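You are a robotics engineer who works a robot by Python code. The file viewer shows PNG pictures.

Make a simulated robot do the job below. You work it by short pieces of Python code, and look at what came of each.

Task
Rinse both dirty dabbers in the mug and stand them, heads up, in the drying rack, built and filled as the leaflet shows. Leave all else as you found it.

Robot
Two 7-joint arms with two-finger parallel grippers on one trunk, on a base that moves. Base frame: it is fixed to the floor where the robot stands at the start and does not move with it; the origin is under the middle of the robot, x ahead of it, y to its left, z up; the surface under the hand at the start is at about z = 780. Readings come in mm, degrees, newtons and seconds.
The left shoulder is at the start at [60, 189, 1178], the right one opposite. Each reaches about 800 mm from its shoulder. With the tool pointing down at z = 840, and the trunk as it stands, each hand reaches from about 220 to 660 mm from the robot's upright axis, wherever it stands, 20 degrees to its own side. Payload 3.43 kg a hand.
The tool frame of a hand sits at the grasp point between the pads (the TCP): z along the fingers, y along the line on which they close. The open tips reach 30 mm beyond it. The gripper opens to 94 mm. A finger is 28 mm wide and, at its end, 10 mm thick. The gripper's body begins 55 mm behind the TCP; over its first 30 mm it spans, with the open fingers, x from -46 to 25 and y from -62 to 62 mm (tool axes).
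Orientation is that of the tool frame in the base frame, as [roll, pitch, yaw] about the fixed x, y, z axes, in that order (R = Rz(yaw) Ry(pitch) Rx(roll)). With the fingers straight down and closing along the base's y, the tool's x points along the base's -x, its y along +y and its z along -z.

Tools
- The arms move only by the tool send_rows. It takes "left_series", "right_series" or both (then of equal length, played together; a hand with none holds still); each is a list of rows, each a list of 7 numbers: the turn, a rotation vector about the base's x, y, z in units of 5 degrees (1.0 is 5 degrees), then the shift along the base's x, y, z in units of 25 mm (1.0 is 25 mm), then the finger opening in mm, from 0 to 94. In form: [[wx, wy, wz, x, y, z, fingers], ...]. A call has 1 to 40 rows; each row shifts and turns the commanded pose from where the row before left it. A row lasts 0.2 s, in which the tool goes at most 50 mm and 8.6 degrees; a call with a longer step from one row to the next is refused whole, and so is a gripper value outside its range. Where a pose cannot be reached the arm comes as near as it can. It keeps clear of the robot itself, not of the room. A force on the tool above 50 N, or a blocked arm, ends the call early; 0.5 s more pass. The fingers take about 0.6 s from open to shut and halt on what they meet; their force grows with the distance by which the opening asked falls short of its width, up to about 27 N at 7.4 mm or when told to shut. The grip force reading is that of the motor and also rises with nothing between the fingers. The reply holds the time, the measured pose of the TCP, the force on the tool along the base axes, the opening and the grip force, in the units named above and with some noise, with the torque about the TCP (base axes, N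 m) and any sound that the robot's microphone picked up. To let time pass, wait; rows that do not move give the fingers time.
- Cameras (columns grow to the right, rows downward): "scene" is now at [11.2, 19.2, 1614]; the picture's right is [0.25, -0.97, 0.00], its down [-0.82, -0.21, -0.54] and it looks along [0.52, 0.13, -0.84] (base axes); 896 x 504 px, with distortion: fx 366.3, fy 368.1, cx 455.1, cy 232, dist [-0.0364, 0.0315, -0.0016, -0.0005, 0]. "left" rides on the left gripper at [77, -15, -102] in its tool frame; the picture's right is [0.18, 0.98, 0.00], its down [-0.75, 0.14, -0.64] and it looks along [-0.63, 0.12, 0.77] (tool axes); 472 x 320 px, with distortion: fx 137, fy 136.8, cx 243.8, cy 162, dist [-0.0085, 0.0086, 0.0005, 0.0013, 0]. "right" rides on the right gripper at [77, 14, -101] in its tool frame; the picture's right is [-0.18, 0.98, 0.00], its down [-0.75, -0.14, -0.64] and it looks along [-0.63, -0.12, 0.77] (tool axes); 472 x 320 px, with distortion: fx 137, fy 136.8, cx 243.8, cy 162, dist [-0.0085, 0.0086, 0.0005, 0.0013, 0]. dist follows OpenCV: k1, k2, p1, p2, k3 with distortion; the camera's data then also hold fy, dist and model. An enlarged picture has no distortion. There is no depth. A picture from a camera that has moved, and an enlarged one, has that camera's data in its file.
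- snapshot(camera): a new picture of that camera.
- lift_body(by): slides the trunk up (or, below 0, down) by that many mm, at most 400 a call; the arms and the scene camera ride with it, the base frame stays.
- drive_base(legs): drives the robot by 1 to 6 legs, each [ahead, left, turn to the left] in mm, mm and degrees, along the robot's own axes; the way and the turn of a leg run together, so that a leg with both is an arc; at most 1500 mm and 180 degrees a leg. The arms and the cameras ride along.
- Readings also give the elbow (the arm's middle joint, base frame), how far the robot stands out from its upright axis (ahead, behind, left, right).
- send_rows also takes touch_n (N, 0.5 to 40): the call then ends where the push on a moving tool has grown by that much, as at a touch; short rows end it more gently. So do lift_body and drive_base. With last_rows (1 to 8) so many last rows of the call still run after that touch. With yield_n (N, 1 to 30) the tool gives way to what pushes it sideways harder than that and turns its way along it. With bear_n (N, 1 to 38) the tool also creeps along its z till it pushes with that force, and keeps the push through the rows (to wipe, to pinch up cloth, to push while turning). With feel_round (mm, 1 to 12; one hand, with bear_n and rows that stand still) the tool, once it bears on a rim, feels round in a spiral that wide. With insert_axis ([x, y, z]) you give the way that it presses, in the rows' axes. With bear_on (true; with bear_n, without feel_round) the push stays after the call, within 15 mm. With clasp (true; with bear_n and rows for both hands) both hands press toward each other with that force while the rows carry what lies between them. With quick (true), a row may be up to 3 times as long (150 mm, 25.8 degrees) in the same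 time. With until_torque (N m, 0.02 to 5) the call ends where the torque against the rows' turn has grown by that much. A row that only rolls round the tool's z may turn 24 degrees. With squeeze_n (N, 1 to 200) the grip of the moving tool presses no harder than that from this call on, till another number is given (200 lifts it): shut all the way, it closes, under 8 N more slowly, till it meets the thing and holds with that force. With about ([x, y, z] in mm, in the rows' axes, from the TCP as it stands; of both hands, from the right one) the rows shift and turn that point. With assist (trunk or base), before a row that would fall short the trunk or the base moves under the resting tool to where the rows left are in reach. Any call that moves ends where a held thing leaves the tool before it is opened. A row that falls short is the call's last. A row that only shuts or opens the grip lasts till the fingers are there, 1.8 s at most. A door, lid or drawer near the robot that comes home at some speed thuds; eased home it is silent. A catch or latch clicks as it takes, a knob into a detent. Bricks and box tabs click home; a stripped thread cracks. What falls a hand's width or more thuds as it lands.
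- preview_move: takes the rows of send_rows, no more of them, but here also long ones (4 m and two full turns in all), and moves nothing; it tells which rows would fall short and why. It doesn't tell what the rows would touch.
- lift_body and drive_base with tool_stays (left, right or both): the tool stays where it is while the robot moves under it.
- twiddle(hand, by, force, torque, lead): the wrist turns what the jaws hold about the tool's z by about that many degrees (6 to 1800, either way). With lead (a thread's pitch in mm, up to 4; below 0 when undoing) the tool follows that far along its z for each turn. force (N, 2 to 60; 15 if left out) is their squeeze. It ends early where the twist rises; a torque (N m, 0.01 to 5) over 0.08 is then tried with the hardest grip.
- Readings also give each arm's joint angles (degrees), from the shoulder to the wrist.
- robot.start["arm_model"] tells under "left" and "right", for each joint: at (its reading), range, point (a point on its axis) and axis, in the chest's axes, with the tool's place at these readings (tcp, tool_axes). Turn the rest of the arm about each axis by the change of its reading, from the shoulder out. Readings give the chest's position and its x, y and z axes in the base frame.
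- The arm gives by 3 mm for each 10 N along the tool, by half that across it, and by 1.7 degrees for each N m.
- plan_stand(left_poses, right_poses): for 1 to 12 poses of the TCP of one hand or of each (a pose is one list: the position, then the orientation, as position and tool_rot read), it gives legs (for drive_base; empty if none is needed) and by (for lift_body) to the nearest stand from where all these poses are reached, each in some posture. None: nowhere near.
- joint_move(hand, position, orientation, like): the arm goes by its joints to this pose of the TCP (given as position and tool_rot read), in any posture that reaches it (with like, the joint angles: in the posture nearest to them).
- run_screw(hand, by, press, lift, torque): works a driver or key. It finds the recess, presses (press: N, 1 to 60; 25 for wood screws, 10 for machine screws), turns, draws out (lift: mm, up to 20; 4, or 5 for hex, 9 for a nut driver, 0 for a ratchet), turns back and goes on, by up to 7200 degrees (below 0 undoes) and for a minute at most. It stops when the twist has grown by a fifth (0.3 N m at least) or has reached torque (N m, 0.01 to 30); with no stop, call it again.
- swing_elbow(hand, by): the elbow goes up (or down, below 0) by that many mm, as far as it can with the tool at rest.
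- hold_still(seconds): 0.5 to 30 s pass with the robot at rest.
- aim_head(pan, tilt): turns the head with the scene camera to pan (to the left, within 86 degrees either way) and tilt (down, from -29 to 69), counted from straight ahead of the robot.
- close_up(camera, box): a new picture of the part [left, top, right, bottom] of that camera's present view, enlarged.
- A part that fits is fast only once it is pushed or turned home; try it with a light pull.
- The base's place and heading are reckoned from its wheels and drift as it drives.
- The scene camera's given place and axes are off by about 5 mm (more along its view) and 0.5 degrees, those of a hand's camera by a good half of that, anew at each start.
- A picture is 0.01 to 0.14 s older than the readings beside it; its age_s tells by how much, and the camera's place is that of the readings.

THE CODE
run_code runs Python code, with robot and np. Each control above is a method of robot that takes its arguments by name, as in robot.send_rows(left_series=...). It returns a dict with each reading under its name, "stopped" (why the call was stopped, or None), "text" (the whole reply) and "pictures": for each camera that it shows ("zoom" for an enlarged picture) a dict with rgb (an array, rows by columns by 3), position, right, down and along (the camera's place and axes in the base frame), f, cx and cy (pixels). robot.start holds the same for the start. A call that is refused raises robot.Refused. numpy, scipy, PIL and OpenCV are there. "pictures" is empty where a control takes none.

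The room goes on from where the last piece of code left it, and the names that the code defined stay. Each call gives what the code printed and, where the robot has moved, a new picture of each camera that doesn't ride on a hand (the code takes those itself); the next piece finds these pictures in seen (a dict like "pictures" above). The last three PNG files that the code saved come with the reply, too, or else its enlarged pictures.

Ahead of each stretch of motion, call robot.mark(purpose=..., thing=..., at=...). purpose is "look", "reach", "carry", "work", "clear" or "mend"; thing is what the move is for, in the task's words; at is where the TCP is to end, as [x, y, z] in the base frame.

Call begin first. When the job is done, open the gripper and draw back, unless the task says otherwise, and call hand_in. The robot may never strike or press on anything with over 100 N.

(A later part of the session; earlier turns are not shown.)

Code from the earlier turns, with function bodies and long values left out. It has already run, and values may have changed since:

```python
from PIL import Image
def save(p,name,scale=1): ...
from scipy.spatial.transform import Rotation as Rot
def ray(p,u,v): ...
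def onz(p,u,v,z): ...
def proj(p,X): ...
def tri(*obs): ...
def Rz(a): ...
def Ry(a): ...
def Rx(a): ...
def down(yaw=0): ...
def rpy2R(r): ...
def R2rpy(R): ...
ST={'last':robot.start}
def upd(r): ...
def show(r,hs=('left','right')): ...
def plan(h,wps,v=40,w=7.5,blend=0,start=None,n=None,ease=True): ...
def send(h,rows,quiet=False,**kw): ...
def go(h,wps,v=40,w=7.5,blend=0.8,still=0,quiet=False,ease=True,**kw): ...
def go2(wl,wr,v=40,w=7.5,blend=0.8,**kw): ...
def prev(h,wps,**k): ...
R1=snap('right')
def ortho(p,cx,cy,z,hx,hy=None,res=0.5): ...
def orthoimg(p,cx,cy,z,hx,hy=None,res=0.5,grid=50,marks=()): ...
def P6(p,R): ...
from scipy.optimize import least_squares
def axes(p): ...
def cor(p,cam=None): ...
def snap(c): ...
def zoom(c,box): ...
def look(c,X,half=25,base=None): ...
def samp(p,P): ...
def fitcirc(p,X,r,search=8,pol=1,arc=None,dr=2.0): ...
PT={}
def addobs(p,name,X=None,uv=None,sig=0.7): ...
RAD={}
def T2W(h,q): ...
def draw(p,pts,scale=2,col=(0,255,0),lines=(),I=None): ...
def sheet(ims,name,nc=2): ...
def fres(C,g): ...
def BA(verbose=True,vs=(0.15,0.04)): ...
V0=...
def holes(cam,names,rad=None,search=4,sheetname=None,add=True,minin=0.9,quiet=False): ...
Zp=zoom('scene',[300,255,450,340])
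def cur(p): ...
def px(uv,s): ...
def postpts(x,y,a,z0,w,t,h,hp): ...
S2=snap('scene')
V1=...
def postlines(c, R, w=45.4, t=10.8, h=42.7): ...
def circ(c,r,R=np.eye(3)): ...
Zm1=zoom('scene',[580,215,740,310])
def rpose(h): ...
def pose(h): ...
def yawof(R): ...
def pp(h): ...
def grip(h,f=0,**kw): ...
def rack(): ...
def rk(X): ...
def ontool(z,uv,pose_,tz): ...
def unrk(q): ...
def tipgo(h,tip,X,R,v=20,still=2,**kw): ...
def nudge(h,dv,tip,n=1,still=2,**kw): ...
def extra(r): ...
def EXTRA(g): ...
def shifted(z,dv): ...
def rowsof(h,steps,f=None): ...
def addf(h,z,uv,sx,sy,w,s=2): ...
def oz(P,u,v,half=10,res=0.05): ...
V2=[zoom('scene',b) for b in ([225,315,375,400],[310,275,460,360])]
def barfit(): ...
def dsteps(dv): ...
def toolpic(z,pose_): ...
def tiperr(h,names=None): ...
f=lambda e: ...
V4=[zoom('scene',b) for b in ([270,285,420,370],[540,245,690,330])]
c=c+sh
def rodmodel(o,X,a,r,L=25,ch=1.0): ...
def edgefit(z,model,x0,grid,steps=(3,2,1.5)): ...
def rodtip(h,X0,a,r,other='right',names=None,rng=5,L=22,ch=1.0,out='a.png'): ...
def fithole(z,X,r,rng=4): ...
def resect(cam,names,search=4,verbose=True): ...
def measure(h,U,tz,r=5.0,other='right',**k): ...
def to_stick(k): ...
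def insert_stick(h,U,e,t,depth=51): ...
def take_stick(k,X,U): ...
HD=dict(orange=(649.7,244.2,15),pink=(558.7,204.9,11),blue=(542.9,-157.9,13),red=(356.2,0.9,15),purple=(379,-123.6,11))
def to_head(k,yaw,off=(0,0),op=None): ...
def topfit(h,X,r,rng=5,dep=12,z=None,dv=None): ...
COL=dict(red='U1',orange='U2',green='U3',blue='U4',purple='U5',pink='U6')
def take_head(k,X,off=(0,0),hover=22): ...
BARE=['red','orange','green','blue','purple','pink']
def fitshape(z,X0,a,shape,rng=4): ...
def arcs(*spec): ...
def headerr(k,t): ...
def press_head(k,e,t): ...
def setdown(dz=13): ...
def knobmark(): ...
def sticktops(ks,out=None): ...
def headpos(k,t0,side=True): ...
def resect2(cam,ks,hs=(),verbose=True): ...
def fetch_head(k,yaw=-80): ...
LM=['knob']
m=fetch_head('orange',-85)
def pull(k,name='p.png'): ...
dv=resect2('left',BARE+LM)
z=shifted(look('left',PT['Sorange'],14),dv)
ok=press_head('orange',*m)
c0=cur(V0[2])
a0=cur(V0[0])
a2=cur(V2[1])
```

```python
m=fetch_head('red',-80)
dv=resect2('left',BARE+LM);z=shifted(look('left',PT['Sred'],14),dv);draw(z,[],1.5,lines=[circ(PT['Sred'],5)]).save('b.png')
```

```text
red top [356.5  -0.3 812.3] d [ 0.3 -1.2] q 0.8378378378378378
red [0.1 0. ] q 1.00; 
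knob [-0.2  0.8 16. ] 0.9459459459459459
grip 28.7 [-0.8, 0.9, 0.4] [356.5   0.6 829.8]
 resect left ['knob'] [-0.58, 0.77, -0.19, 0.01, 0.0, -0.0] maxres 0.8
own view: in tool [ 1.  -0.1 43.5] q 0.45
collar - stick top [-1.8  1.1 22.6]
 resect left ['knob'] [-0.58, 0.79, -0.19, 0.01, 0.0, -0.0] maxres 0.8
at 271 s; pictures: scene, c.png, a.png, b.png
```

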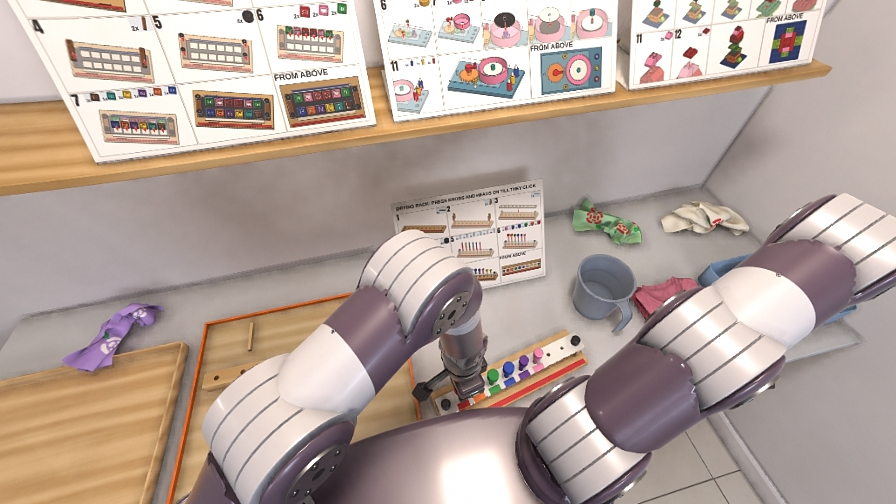

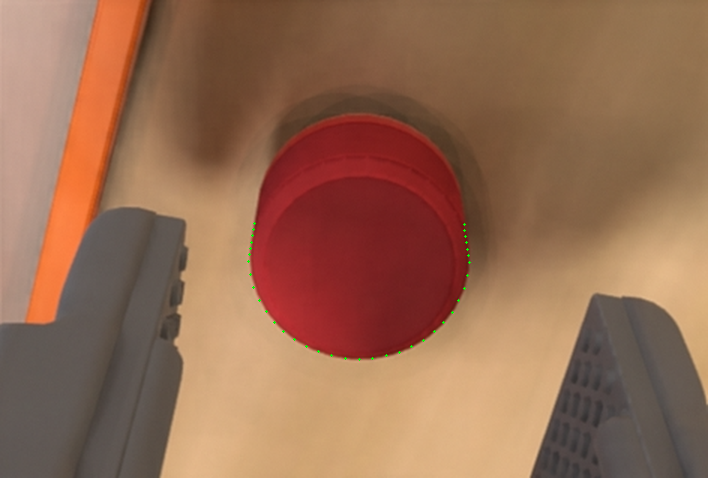

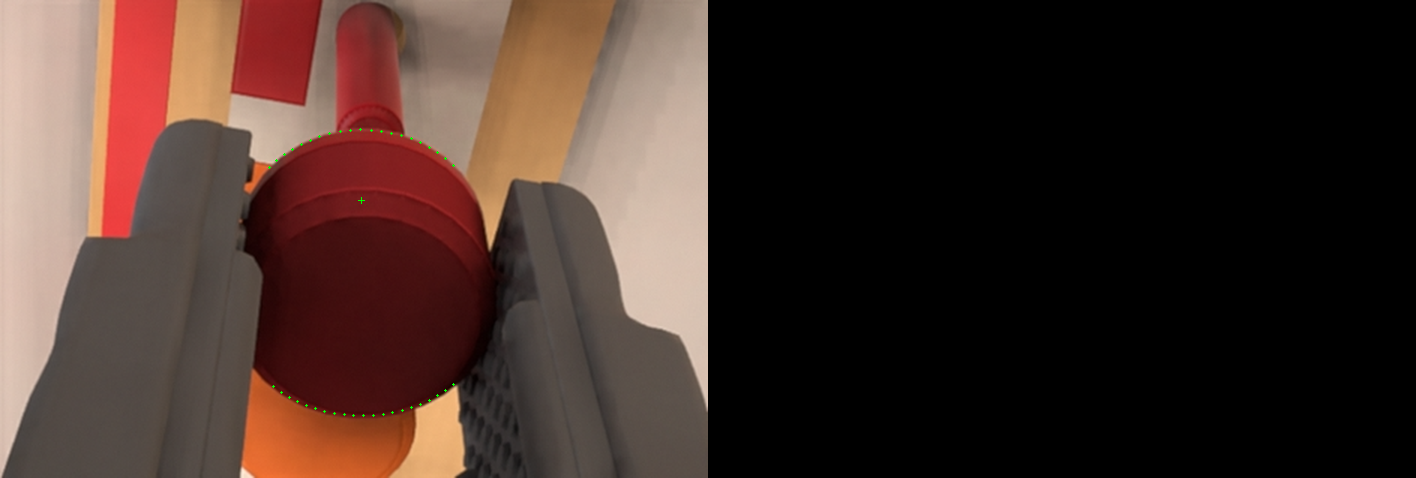

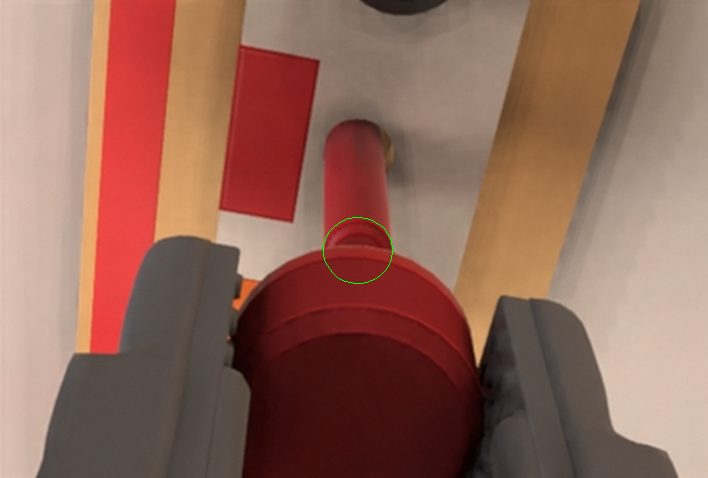

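```python
PT['Sred']=PT['Sred']+[0.1,-0.5,0]
ok=press_head('red',m[0]+[-0.1,0.5,0],m[1]);print(ok)
if ok: pull('red')
```

```text
resect left ['knob'] [0.4, -0.0, 0.04, -0.0, -0.0, 0.0] maxres 0.4
check [ 1.1 -0.3  1.6]
[0.2, -0.1, 2.6] 28.7 ['heard: snap', "stopped in row 10 (left hand): the force on the tool changed by as much as was asked; the commanded pose now lies on the row's line, as far along as the tool got"]
 resect left ['knob'] [-0.61, 2.17, -0.37, 0.01, 0.0, 0.0] maxres 2.2
check [  0.2  -0.8 -12.1]
True
pull [-0.4, -0.3, 0.5] []
at 275 s; pictures: scene, p.png
```

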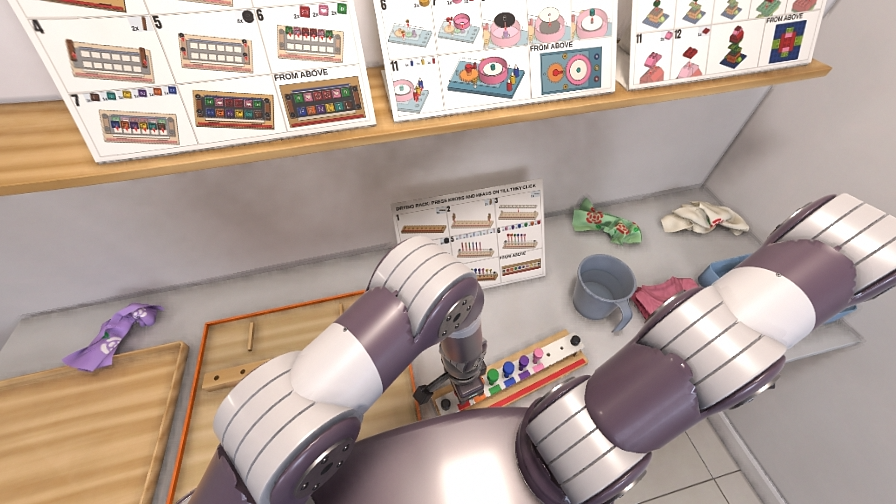

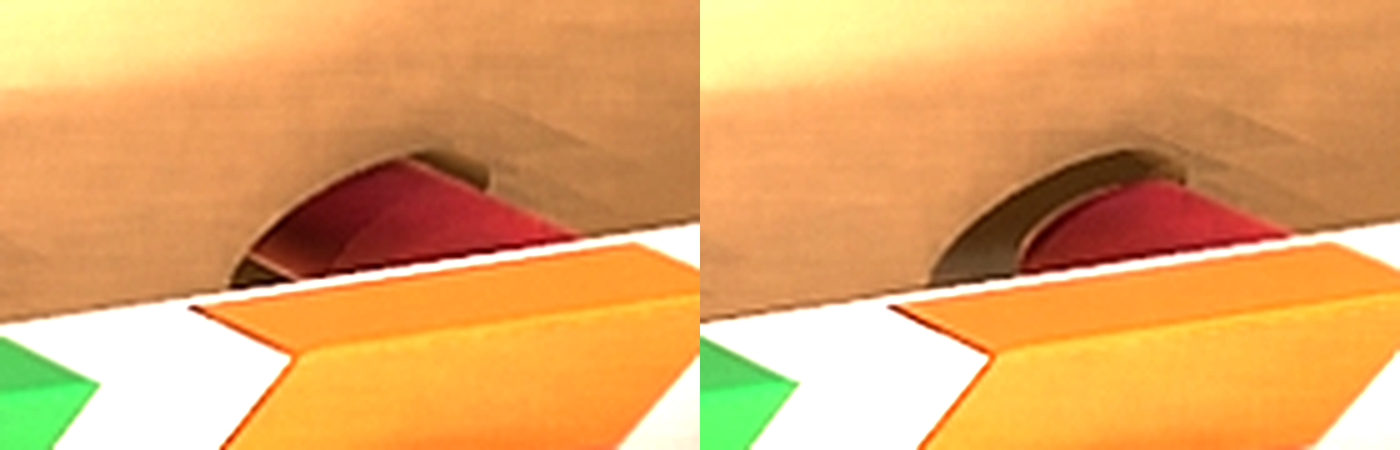

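```python
setdown(15)
m1=cur(Zm1);m4=cur(V4[1]);m0=cur(V0[5])
rim1=[px(u,1.5) for u in((384,215),(420,135),(500,98),(600,103),(700,140),(790,210),(845,290),(852,360),(800,424),(700,448),(600,432),(500,381),(420,305))]
rim4=[(u-896,v) for u,v in((1136,150),(1165,92),(1240,60),(1330,76),(1410,130),(1455,205),(1452,265),(1400,313),(1340,325),(1260,304),(1180,245))]
rim0=[(210,170),(240,122),(310,100),(400,118),(230,235),(300,285),(390,305)]
def circ3(obs,x0,fixz=None):
    def f(x):
        return np.array([np.linalg.norm(onz(p,u,v,x[2])[:2]-x[:2])-x[3] for p,us in obs for u,v in us])
    s=least_squares(f,x0);return s.x,np.abs(s.fun).max()
print('inner rim',circ3([(m1,rim1),(m4,rim4),(m0,rim0)],[570,-770,915,62]))
w1=[px(u,1.5) for u in((392,240),(440,220),(500,218),(570,233),(640,265),(700,315),(735,370),(746,420))]
w4=[(u-896,v) for u,v in((1141,179),(1180,149),(1230,140),(1290,152),(1345,186),(1385,240),(1396,290))]
w0=[(222,197),(260,189),(320,196),(380,224),(420,258)]
print('water',circ3([(m1,w1),(m4,w4),(m0,w0)],[570,-770,850,58]))
f1=[px(u,1.5) for u in((445,327),(500,336),(560,365),(610,408),(628,438))];f4=[(u-896,v) for u,v in((1165,219),(1200,214),(1260,232),(1310,272),(1333,318))]
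print('floor',circ3([(m1,f1),(m4,f4)],[570,-770,790,50]))
c0=cur(V0[2]);c1=cur(V1[2])
sheet([orthoimg(c0,378,135,790,35,60,0.12,10),orthoimg(c1,378,135,790,35,60,0.12,10)],'a.png',1)
sheet([orthoimg(cur(V4[0]),690,-190,797,75,35,0.15,10),orthoimg(cur(V0[0]),690,-190,797,75,35,0.15,10)],'b.png',2)
```

```text
down [390.4, -321.8, 913.2] [-0.5, 1.3, 3.3] True
inner rim (array([ 565.5, -766.9,  911.2,   69. ]), np.float64(3.954881436292311))
water (array([ 564.3, -764.8,  860.3,   61. ]), np.float64(1.7049283221267828))
floor (array([ 556.4, -752.6,  825.9,   51.1]), np.float64(0.7975344476551243))
at 276 s; pictures: scene, a.png, b.png
```

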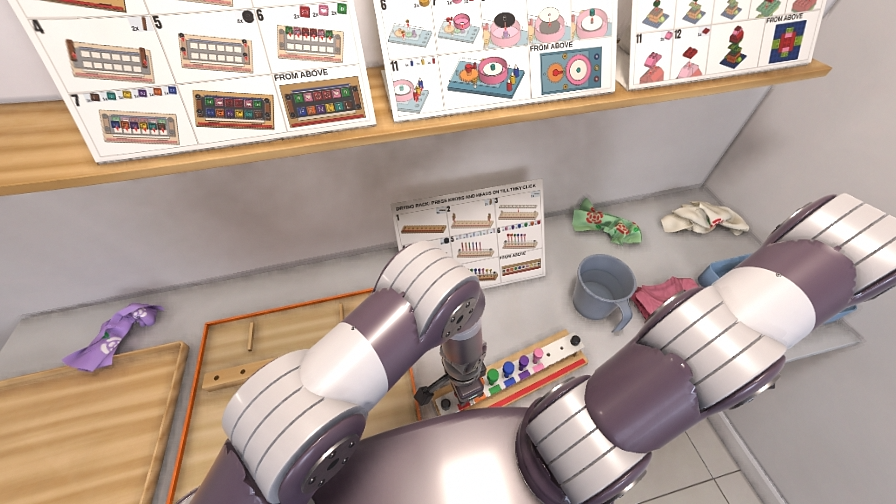

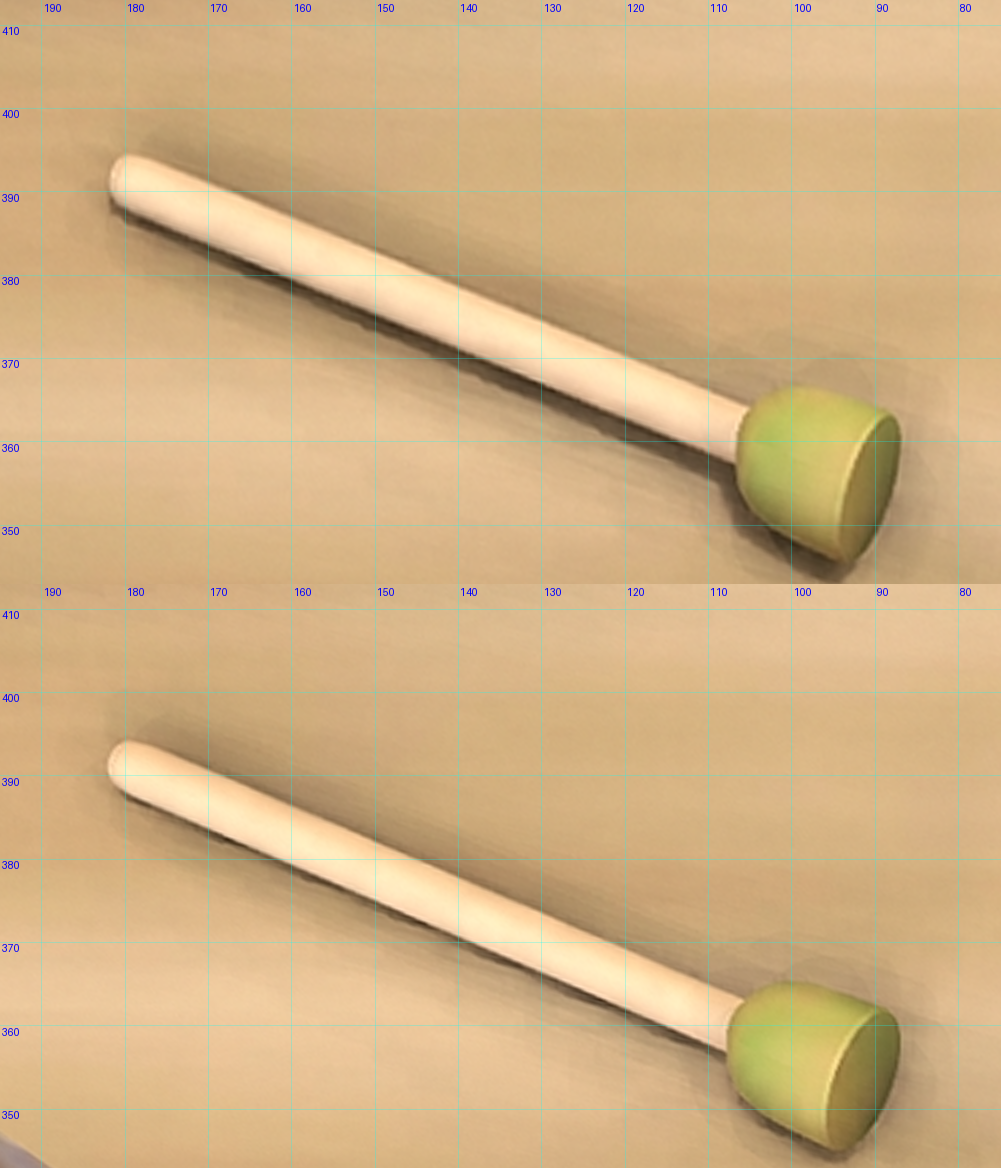

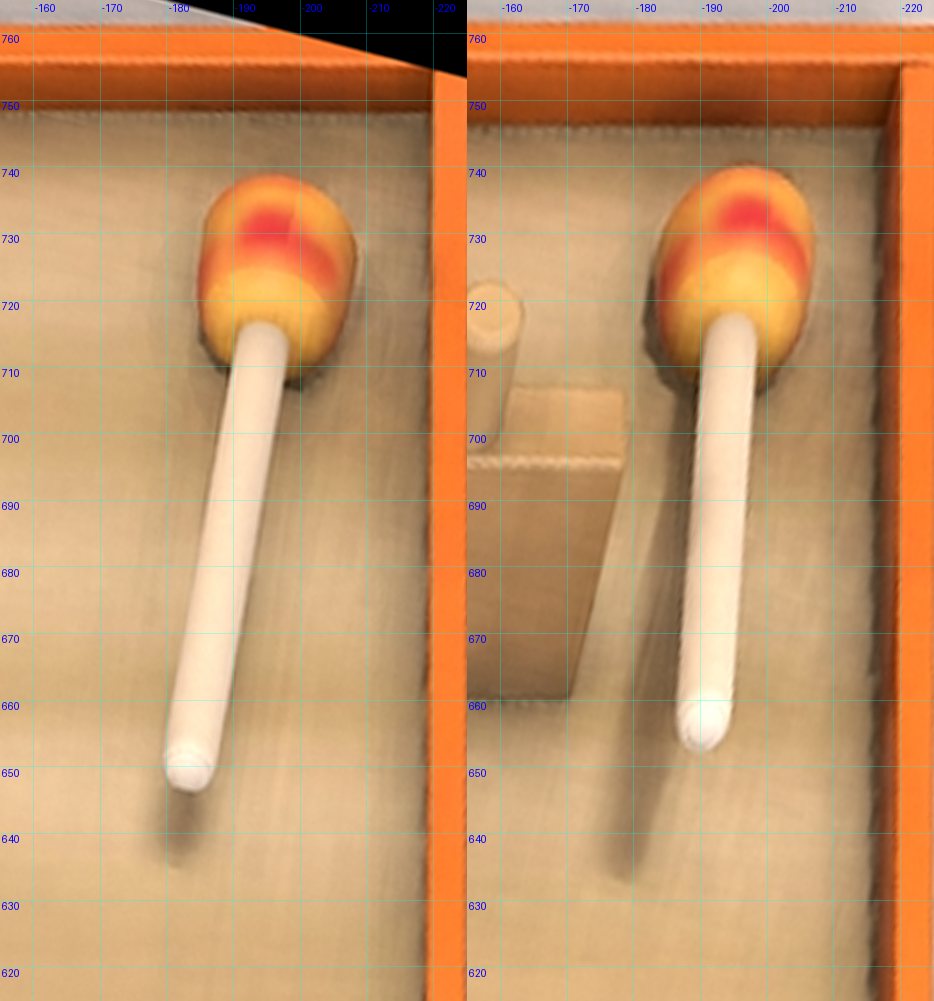

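```python
def unit(v): v=np.array(v,float);return v/np.linalg.norm(v)
def toolR(head,phi):
    """tool z leans by phi from straight down toward heading `head`; camera (tool +x) on that same, upper side"""
    u=np.array([np.cos(np.radians(head)),np.sin(np.radians(head)),0]);f=np.radians(phi)
    z=np.sin(f)*u-np.cos(f)*np.array([0,0,1.]);x=np.cos(f)*u+np.sin(f)*np.array([0,0,1.]);return np.stack([x,np.cross(z,x),z],1)
TS=np.array([391.6,181.8,789.6]);ES=np.array([351.6,90,795.8]);uS=unit(ES-TS);hS=np.degrees(np.arctan2(uS[1],uS[0]));print(hS)
RS=toolR(hS,35);corner=np.array([-14,0,30.]);cS=TS+uS*15;cS[2]=786.3;gS=cS-RS@corner;print(gS)
wpS=[([390,-322,950],None,44),([440,-200,965],down(-60)),([450,60,940],toolR(hS-35,15),34),(gS+[5,0,60],RS,30),(gS+[0,0,30],None)]
prev('left',wpS+[(gS,None)])
MUG=np.array([565,-767.])
print('stool',onz(S2,660,428,0),onz(cur(dict(R1,cam='right',stand=0,raw=R1)),165,84,0))
RM=toolR(130,-30);RHl=toolR(-90,50);RHr=toolR(90,72)
TL=np.array([635,-183,823.]);uL=unit(np.array([712,-193.5,797])-TL);RLg=toolR(-7.8,25)
print(robot.plan_stand(left_poses=[P6([565,-767,915],RM),P6([500,-460,1020],RHl),P6(TL+[0,0,20],RLg)],right_poses=[P6([500,-560,1020],RHr),P6([441,-597,895],down(-80)),P6([434,-558,960],down(-80))])['text'])
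```

```text
-113.54419422369496
[387.9 173.3 818.9]
every row is in reach
stool [  271.1 -1045.1     0. ] [  272.5 -1019.2     0. ]
legs: [[-75.0, -375.0, 0.0]]
by: -200.0
at 276 s; pictures: scene
```

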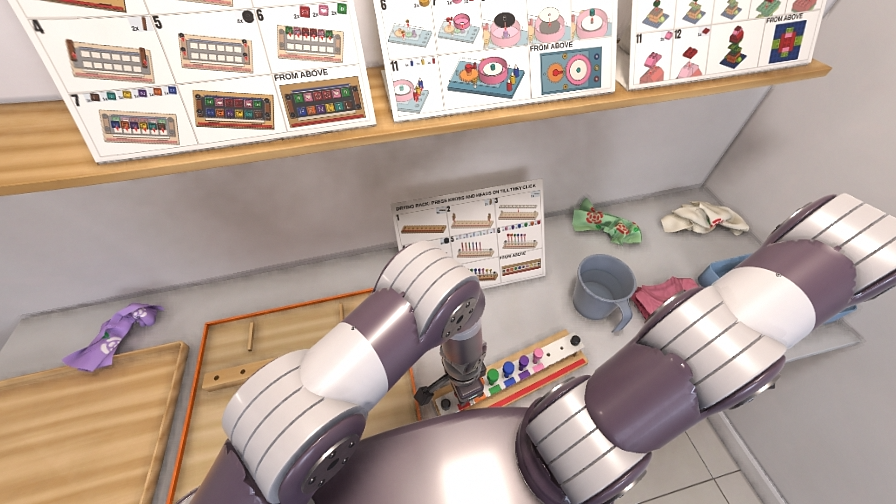

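```python
AM=robot.start['arm_model']
def FK(h,q,chest):
    m=AM[h];R=np.eye(3);t=np.zeros(3);pts=[]
    for i in range(7):
        pt=np.array(m['point'][i]);pts.append(R@pt+t+chest);Q=Rot.from_rotvec(np.radians(q[i]-m['at'][i])*unit(m['axis'][i])).as_matrix()
        t=t+R@(pt-Q@pt);R=R@Q
    return R@np.array(m['tcp'])+t+chest,R@np.array(m['tool_axes']).T,pts
def IK(h,p,R,chest,q0,w=0.002):
    rg=np.array(AM[h]['range'])
    def f(q):
        a,B,_=FK(h,q,chest);return np.r_[a-p,np.degrees(Rot.from_matrix(B@R.T).as_rotvec())*3,w*(q-q0)]
    s=least_squares(f,np.clip(q0,rg[:,0]+.1,rg[:,1]-.1),bounds=(rg[:,0],rg[:,1]),max_nfev=60);return s.x,np.abs(s.fun[:6]).max()
def track(h,poses,chest,q0,names=None):
    q=np.array(q0,float);p0,R0_,_=FK(h,q,chest)
    for k,(p,R) in enumerate(poses):
        rv=Rot.from_matrix(R@R0_.T).as_rotvec();n=int(max(np.linalg.norm(p-p0)/60,np.degrees(np.linalg.norm(rv))/12))+1;worst=0
        for i in range(1,n+1):
            q,e=IK(h,p0+(np.array(p)-p0)*i/n,Rot.from_rotvec(rv*i/n).as_matrix()@R0_,chest,q);worst=max(worst,e)
        print(h,names[k] if names else k,np.round(q).tolist(),'err %.1f worst %.1f'%(e,worst));p0,R0_=np.array(p,float),R
    return q
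ch=np.array(ST['last']['chest position']);print(ch)
qL=track('left',[(np.array(w[0],float),w[1]) for w in[([440,-200,965],down(-60)),([450,60,940],toolR(hS-35,15)),(gS,RS),(gS+[40,0,150],RS)]],ch,ST['last']['left_joint angles'])
for ch2 in (ch+[0,-305,0],ch+[-30,-320,-60]):
    print(ch2)
    track('left',[(np.array([565,-767,1040.]),RM),(np.array([565,-767,915.]),RM),(np.array([565,-767,1040.]),RM),(np.array([520,-460,1020.]),RHl),(TL+[0,0,100],RLg),(TL+[0,0,20],RLg),(np.array([565,-767,1040.]),RM)],ch2,qL,['over mug','mug','over','hand','over large','large','over mug'])
    track('right',[(np.array([520,-580,1020.]),RHr),(np.array([441,-597,990.]),down(-80)),(np.array([441,-597,895.]),down(-80))],ch2,ST['last']['right_joint angles'])
for nm,k in dict(mug=dict(left_poses=[P6([565,-767,915],RM)]),large=dict(left_poses=[P6(TL+[0,0,20],RLg),P6([565,-767,915],RM)]),u=dict(left_poses=[P6([565,-767,915],RM)],right_poses=[P6([441,-597,895],down(-80)),P6([434,-558,960],down(-80))]),hand=dict(left_poses=[P6([565,-767,915],RM),P6([520,-460,1020],RHl)],right_poses=[P6([520,-560,1020],RHr)])).items(): print(nm,robot.plan_stand(**k)['text'].split('\n'))
```

```text
[ 141.5 -218.5 1268.5]
left 0 [-35.0, 36.0, 26.0, 116.0, 3.0, 2.0, -28.0] err 0.0 worst 0.0
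left 1 [22.0, 43.0, 27.0, 107.0, 8.0, 18.0, 2.0] err 0.0 worst 0.0
left 2 [53.0, 79.0, 17.0, 74.0, 11.0, 45.0, 3.0] err 0.0 worst 0.0
left 3 [49.0, 55.0, 15.0, 90.0, 13.0, 54.0, 7.0] err 0.0 worst 0.0
[ 141.5 -523.5 1268.5]
left over mug [-50.0, 50.0, 10.0, 84.0, 2.0, 5.0, -3.0] err 0.0 worst 0.0
left mug [-50.0, 70.0, 8.0, 75.0, -3.0, -4.0, 3.0] err 0.0 worst 0.0
left over [-50.0, 50.0, 12.0, 83.0, 2.0, 6.0, -3.0] err 0.0 worst 0.0
left hand [6.0, 31.0, 44.0, 96.0, 77.0, 52.0, 12.0] err 0.0 worst 0.0
left over large [25.0, 47.0, 38.0, 79.0, 110.0, 14.0, 39.0] err 0.0 worst 0.0
left large [25.0, 60.0, 43.0, 63.0, 117.0, 15.0, 32.0] err 0.0 worst 0.0
left over mug [-48.0, 61.0, -12.0, 101.0, 164.0, 3.0, 172.0] err 55.8 worst 55.8
right 0 [6.0, 65.0, -12.0, 129.0, 85.0, 55.0, -2.0] err 50.4 worst 50.4
right 1 [-26.0, 31.0, 24.0, 124.0, 126.0, -0.0, -20.0] err 0.0 worst 18.9
right 2 [-26.0, 28.0, 63.0, 89.0, 126.0, -0.0, -20.0] err 0.0 worst 0.0
[ 111.5 -538.5 1208.5]
left over mug [-46.0, 44.0, 9.0, 83.0, 9.0, 14.0, -13.0] err 0.0 worst 0.0
left mug [-46.0, 54.0, 26.0, 66.0, 27.0, 5.0, -30.0] err 0.0 worst 0.0
left over [-46.0, 41.0, 16.0, 78.0, 9.0, 15.0, -12.0] err 0.0 worst 0.0
left hand [8.0, 31.0, 28.0, 103.0, 68.0, 55.0, 22.0] err 0.0 worst 0.0
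left over large [25.0, 51.0, 15.0, 91.0, 83.0, 13.0, 67.0] err 0.0 worst 0.0
left large [25.0, 58.0, 28.0, 74.0, 96.0, 13.0, 53.0] err 0.0 worst 0.0
left over mug [-46.0, 54.0, -12.0, 99.0, 164.0, -6.0, 172.0] err 45.8 worst 45.8
right 0 [2.0, 54.0, -12.0, 130.0, 85.0, 55.0, 9.0] err 51.6 worst 51.6
right 1 [-26.0, 41.0, -13.0, 140.0, -0.0, 12.0, 106.0] err 0.0 worst 22.1
right 2 [-26.0, 57.0, -8.0, 133.0, 0.0, -2.0, 106.0] err 0.0 worst 0.0
mug ['legs: [[0.0, -300.0, 0.0]]', 'by: -100.0']
large ['legs: [[0.0, -300.0, 0.0]]', 'by: -100.0']
u ['legs: [[-75.0, -375.0, 0.0]]', 'by: -200.0']
hand ['legs: [[0.0, -300.0, 0.0]]', 'by: -100.0']
at 276 s; pictures: scene
```

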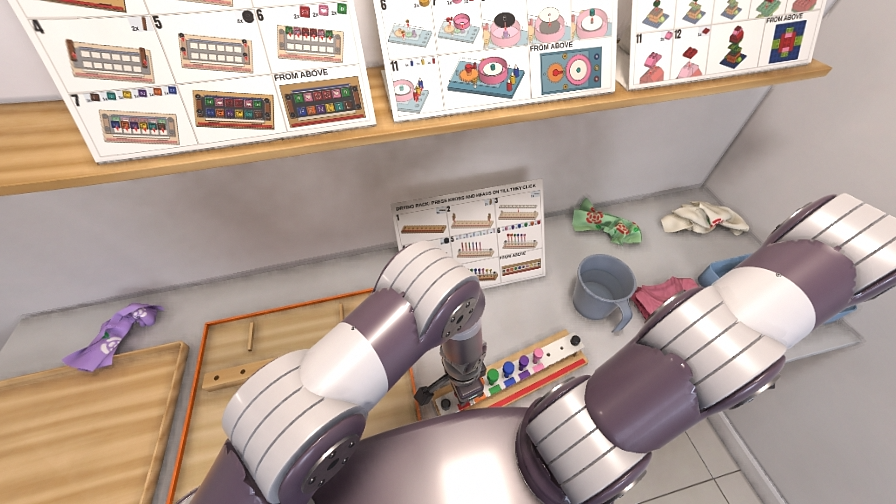

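```python
p,R=pose('left')
robot.mark(purpose='clear',thing='red head',at=[float(p[0]),float(p[1]),950]);grip('left',44,quiet=True)
robot.mark(purpose='reach',thing='small dirty dabber',at=[float(x) for x in gS])
go('left',wpS,still=2)
p,R=pp('left');z=look('left',(TS+ES)/2,55);zS=z
sheet([draw(z,[TS,ES,cS],2),draw(snap('left'),[],2)],'a.png')
save(look('scene',c+[0,0,60],190),'b.png',1.5)
```

```text
t 282.7 stopped: None
  left [389.2, 172.7, 850.3] [-179.9, -34.8, -113.9] F [0.0, -0.3, -0.4] T [-0.02, 0.03, 0.01] w 29.5 g 0.1 J [52.2, 71.8, 19.5, 79.6, 11.5, 43.7, 2.9]
  > left joints allow a turn about the tool's z of: [170.0, -170.0]
left true [386.8 172.1 849.6] yaw 66.14 z axis [-13.21, -29.8]
at 283 s; pictures: scene, a.png, b.png
```

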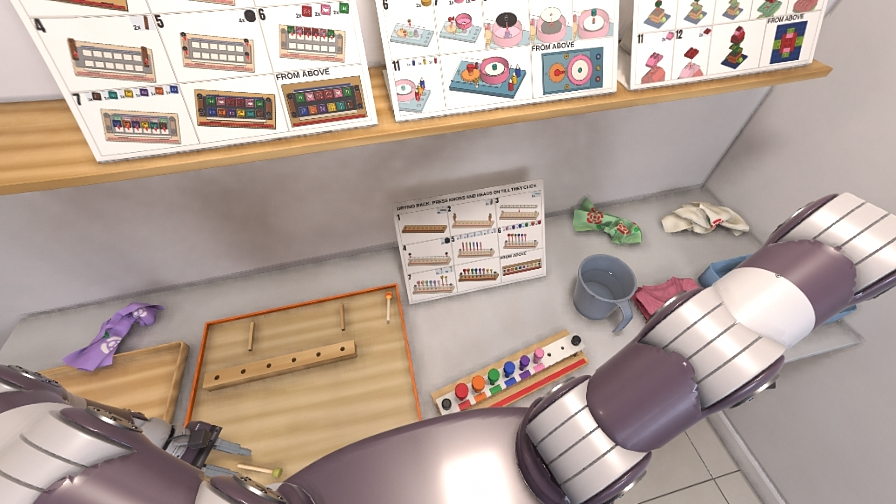

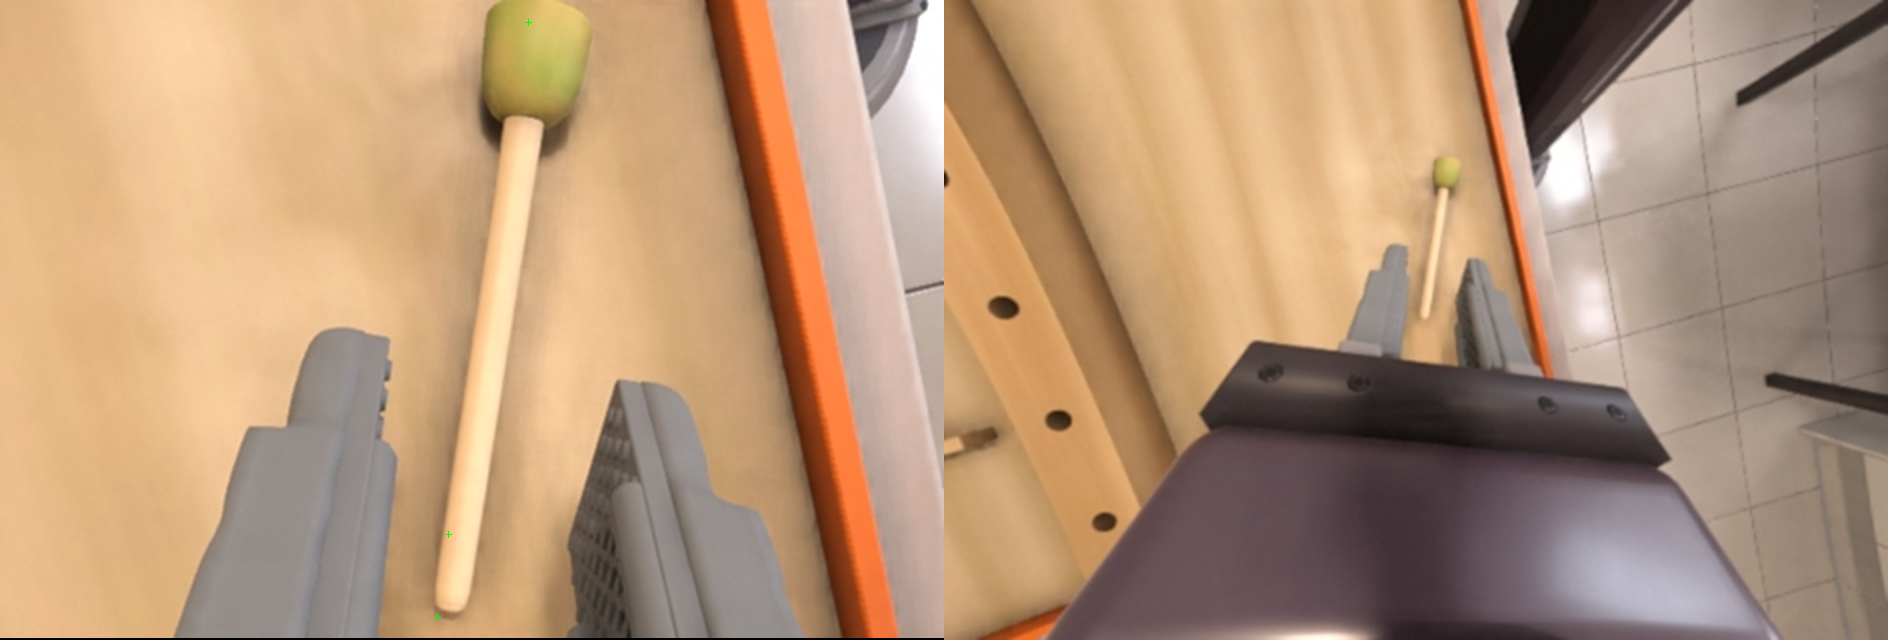

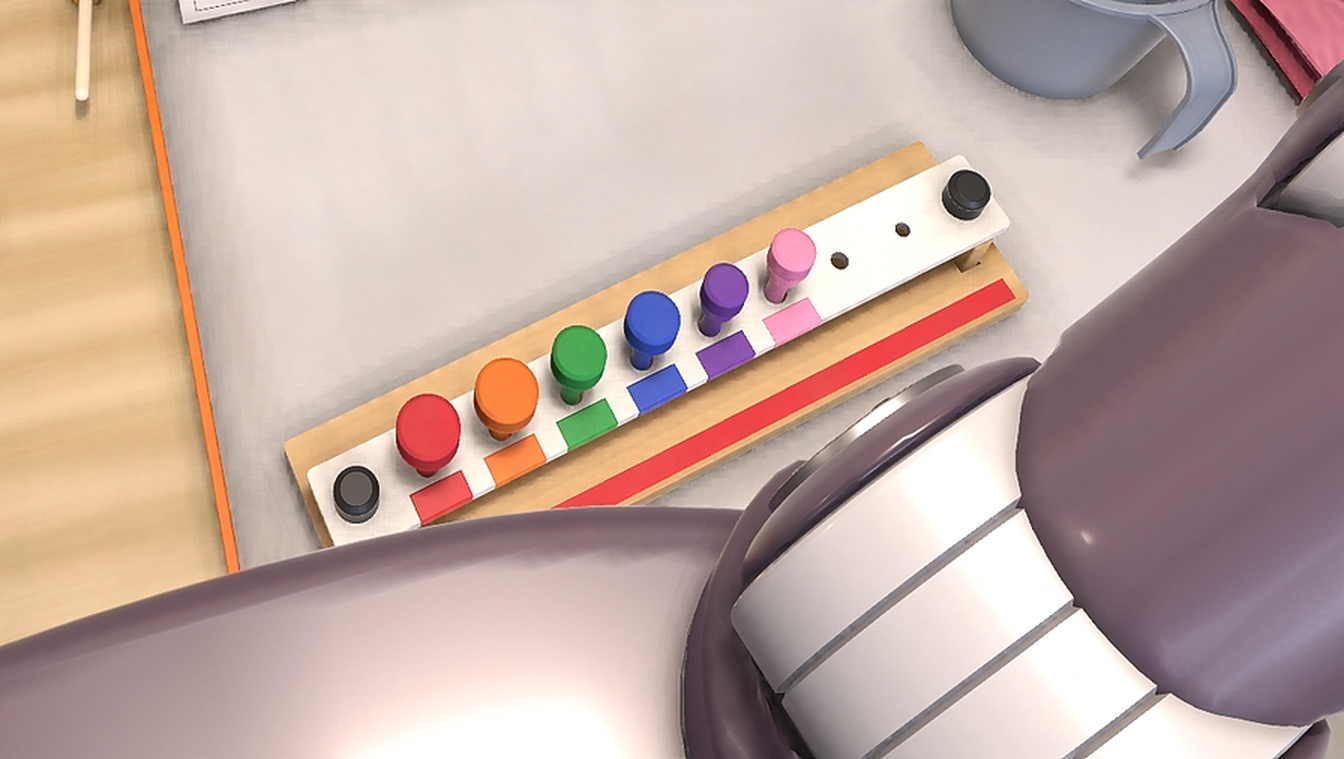

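```python
T_=onz(zS,*px((451,604),2),789.6);N_=onz(zS,*px((523,123),2),794.7);u_=unit(N_-T_);print(T_,N_,np.degrees(np.arctan2(u_[1],u_[0])),np.linalg.norm(N_-T_))
c_=T_+u_*15;c_[2]=786.3;p,R=pose('left');dv=c_-(p+R@corner);print(dv)
r=send('left',rowsof('left',[([dv[0],dv[1],-14],2),([0,0,dv[2]+14+5],2),([0,0,-7.5],5)],20),touch_n=2.5)
p,R=pose('left');print('corner',p+R@corner,rpose('left')[0]+R@corner)
save(look('left',c_+u_*10,25),'a.png',2)
```

```text
[388.6 180.1 789.6] [356.2 104.9 794.7] -113.29547814664583 82.06134172615337
[ -1.9  -0.7 -30.7]
t 285.2 stopped: stopped in row 9 (left hand): the force on the tool changed by as much as was asked; the commanded pose now lies on the row's line, as far along as the tool got
  left [386.5, 173.8, 820.7] [-179.9, -34.8, -113.9] F [0.5, 0.0, 1.4] T [0.0, 0.02, -0.01] w 19.8 g 0.0 J [52.7, 77.6, 18.8, 74.6, 11.0, 43.5, 2.8]
  > left joints allow a turn about the tool's z of: [170.0, -170.0]
  > stopped in row 9 (left hand): the force on the tool changed by as much as was asked; the commanded pose now lies on the row's line, as far along as the tool got
corner [382.5 167.8 788. ] [384.3 168.7 788.1]
at 285 s; pictures: scene, a.png
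```

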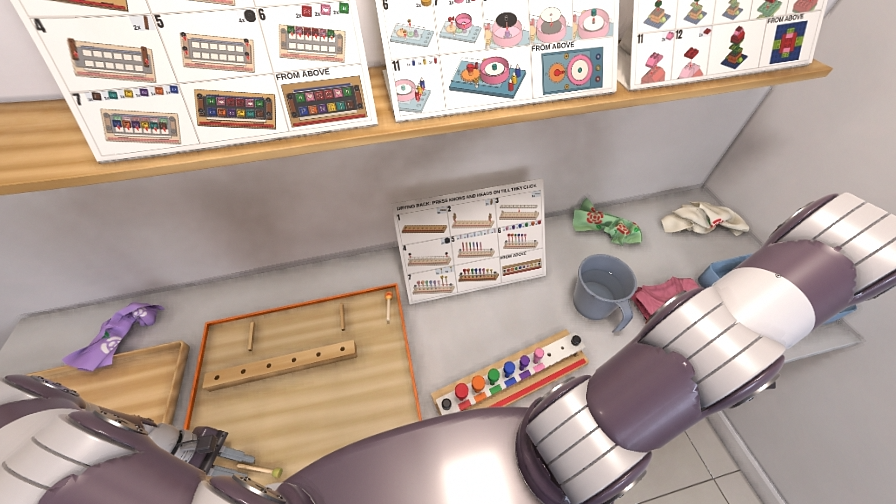

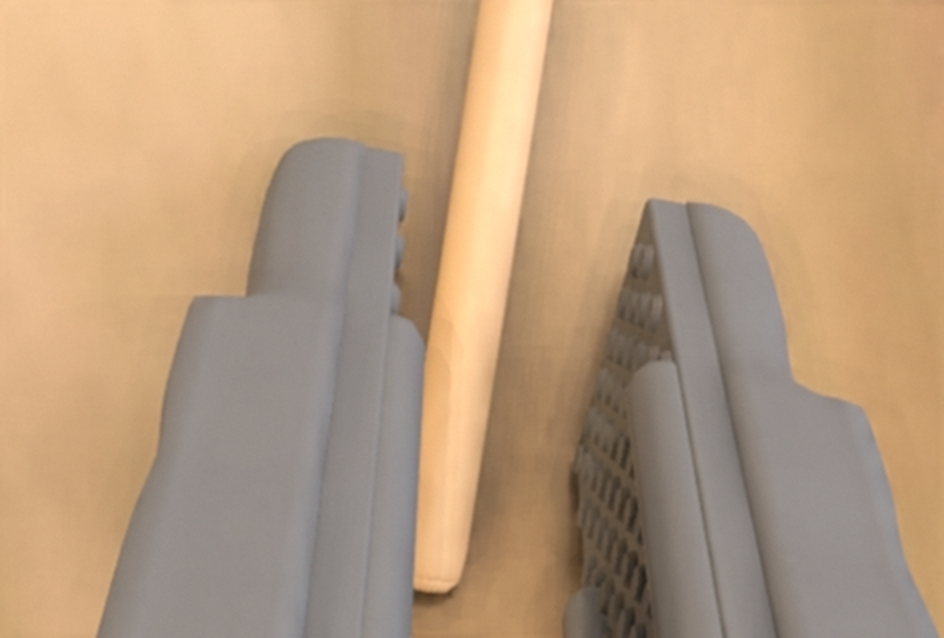

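```python
r=grip('left');a=draw(look('left',c_+u_*35,45),[],2)
p,R=pose('left')
if 4<r['left_width']<8:
    robot.mark(purpose='carry',thing='small dirty dabber',at=[565,-767,915])
    go('left',[(p+[0,0,25],None),([440,120,960],toolR(hS-25,15))],v=35,still=1)
    p,R=pose('left');b=draw(look('left',p+R@[30,0,50],50),[],2);sheet([a,b],'a.png');save(look('scene',p+R@[30,0,50],50),'b.png')
else: a.save('a.png')
```

```text
t 285.8 stopped: None
  left [386.1, 173.9, 820.7] [-179.9, -34.8, -113.9] F [0.3, 0.5, 1.3] T [0.05, -0.03, -0.02] w 5.1 g 26.9 J [52.7, 77.5, 18.9, 74.6, 11.0, 43.5, 2.9]
  > left joints allow a turn about the tool's z of: [170.0, -170.0]
t 287.7 stopped: None
  left [440.4, 119.6, 956.9] [179.7, -15.2, -138.2] F [0.2, -0.2, 0.5] T [-0.04, -0.02, 0.03] w 5.2 g 26.5 J [32.9, 41.0, 26.0, 105.3, 5.4, 22.8, 3.2]
  > left joints allow a turn about the tool's z of: [170.0, -170.0]
at 288 s; pictures: scene, a.png, b.png
```

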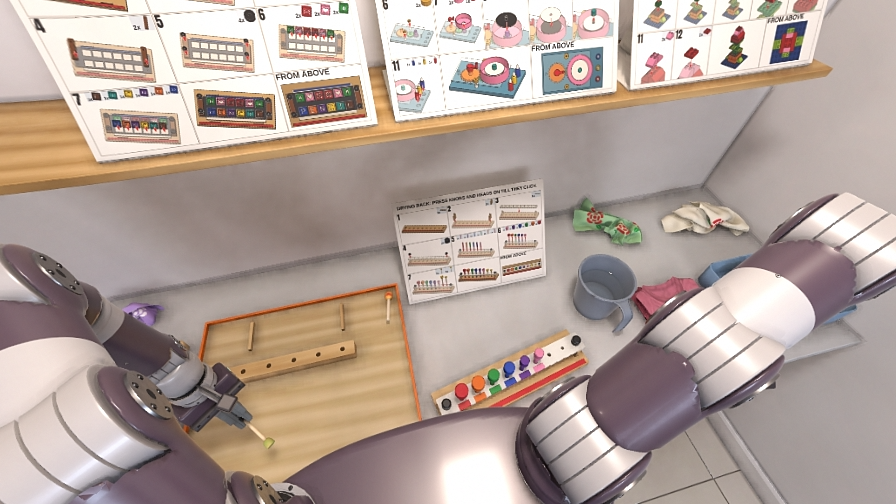

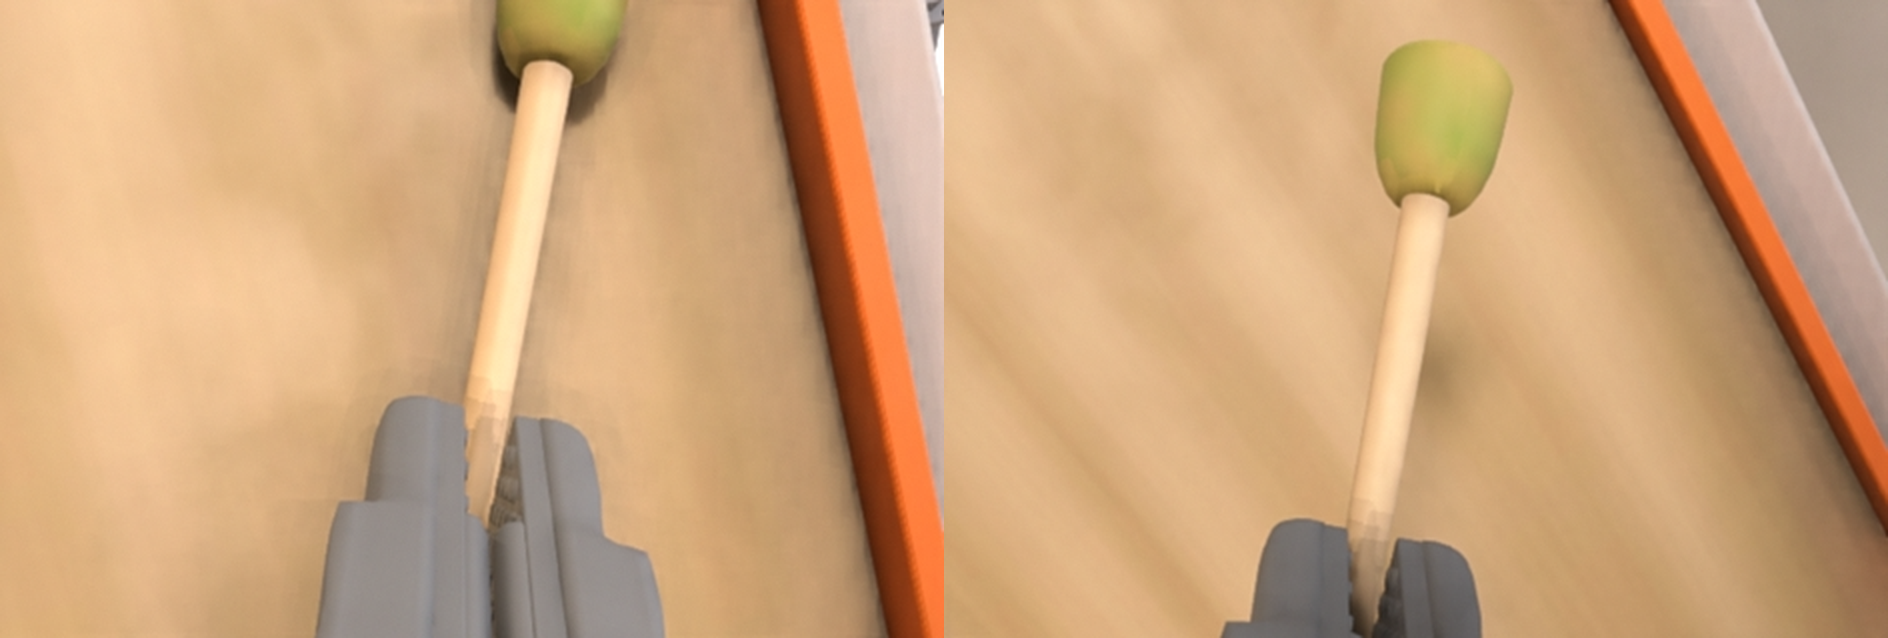

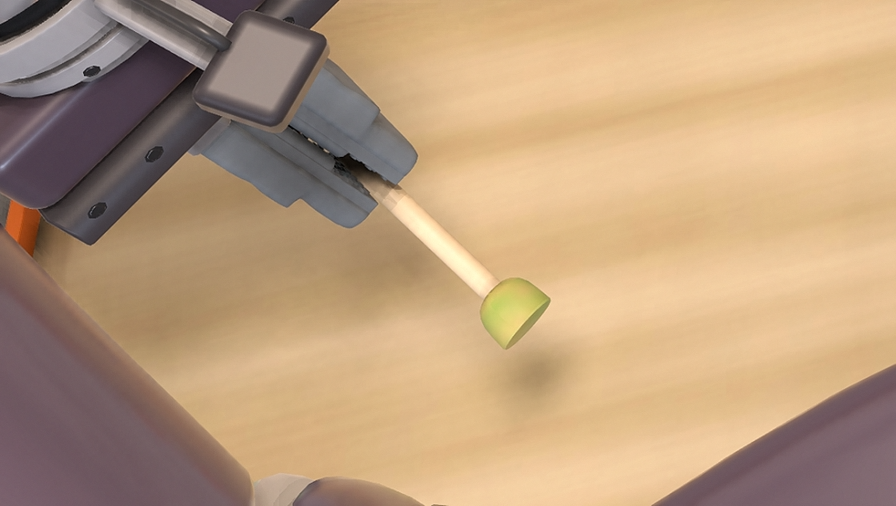

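```python
p,R=pose('left');zl=look('left',p+R@[30,0,50],50);zs=look('scene',p+R@[30,0,50],50)
N,e=tri((zl,*px((481,205),2)),(zs,490,288));Nt=R.T@(N-p);print(Nt,e)
Gt=np.array([-11.5,0,27.5]);dS=unit(Nt-Gt);print(dS,np.degrees(np.arctan2(dS[0],dS[2])),np.linalg.norm(Nt-Gt))
u1=holes('scene',['U7','U8'],add=False);k1=knobmark()
r=upd(robot.drive_base(legs=[[-55,-305,0]]));show(r);print(r['robot x, y, heading'],r['chest position'])
u2=holes('scene',['U7','U8'],add=False,search=10);k2=topfit('scene',PT['U0']+[0,0,16],11,9,8);print(k2[0]-k1,k2[1])
Zm5=look('scene',[565,-767,880],110);save(Zm5,'a.png',1.5)
```

```text
[47.4  0.6 59.4] [0.0, 0.0]
[0.9 0.  0.5] 61.54762277249788 67.01198440127453
  scene U7 [ 434.3 -556.5  838.1] d [0.4 1.4 0. ] r 4.71
  scene U8 [ 441.5 -595.9  838.1] d [0.4 1.3 0. ] r 4.00
knob [-0.3  1.  16. ] 0.8378378378378378
t 290.3 stopped: None
  left [385.1, -171.4, 958.5] [179.8, -15.1, -137.5] F [0.6, -0.1, -0.1] T [-0.02, 0.01, -0.02] w 5.2 g 26.7 J [32.8, 40.8, 26.0, 105.5, 5.5, 22.8, 3.3]
  right [264.8, -1086.0, 987.2] [179.8, -0.2, -168.9] F [-0.4, 0.6, 1.0] T [0.04, -0.03, 0.03] w 50.2 g 0.1 J [75.1, 49.1, 6.6, 102.9, -0.1, 21.4, -85.1]
[93.8, -512.4, 0.7] [90.5, -512.3, 1269.8]
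  scene U7 [ 436.4 -549.3  838.1] d [2.5 8.5 0. ] r 4.71
  scene U8 [ 443.6 -588.8  838.1] d [2.5 8.3 0. ] r 4.01
[1.6 6.8 0. ] 0.7837837837837838
at 291 s; pictures: scene, a.png
```

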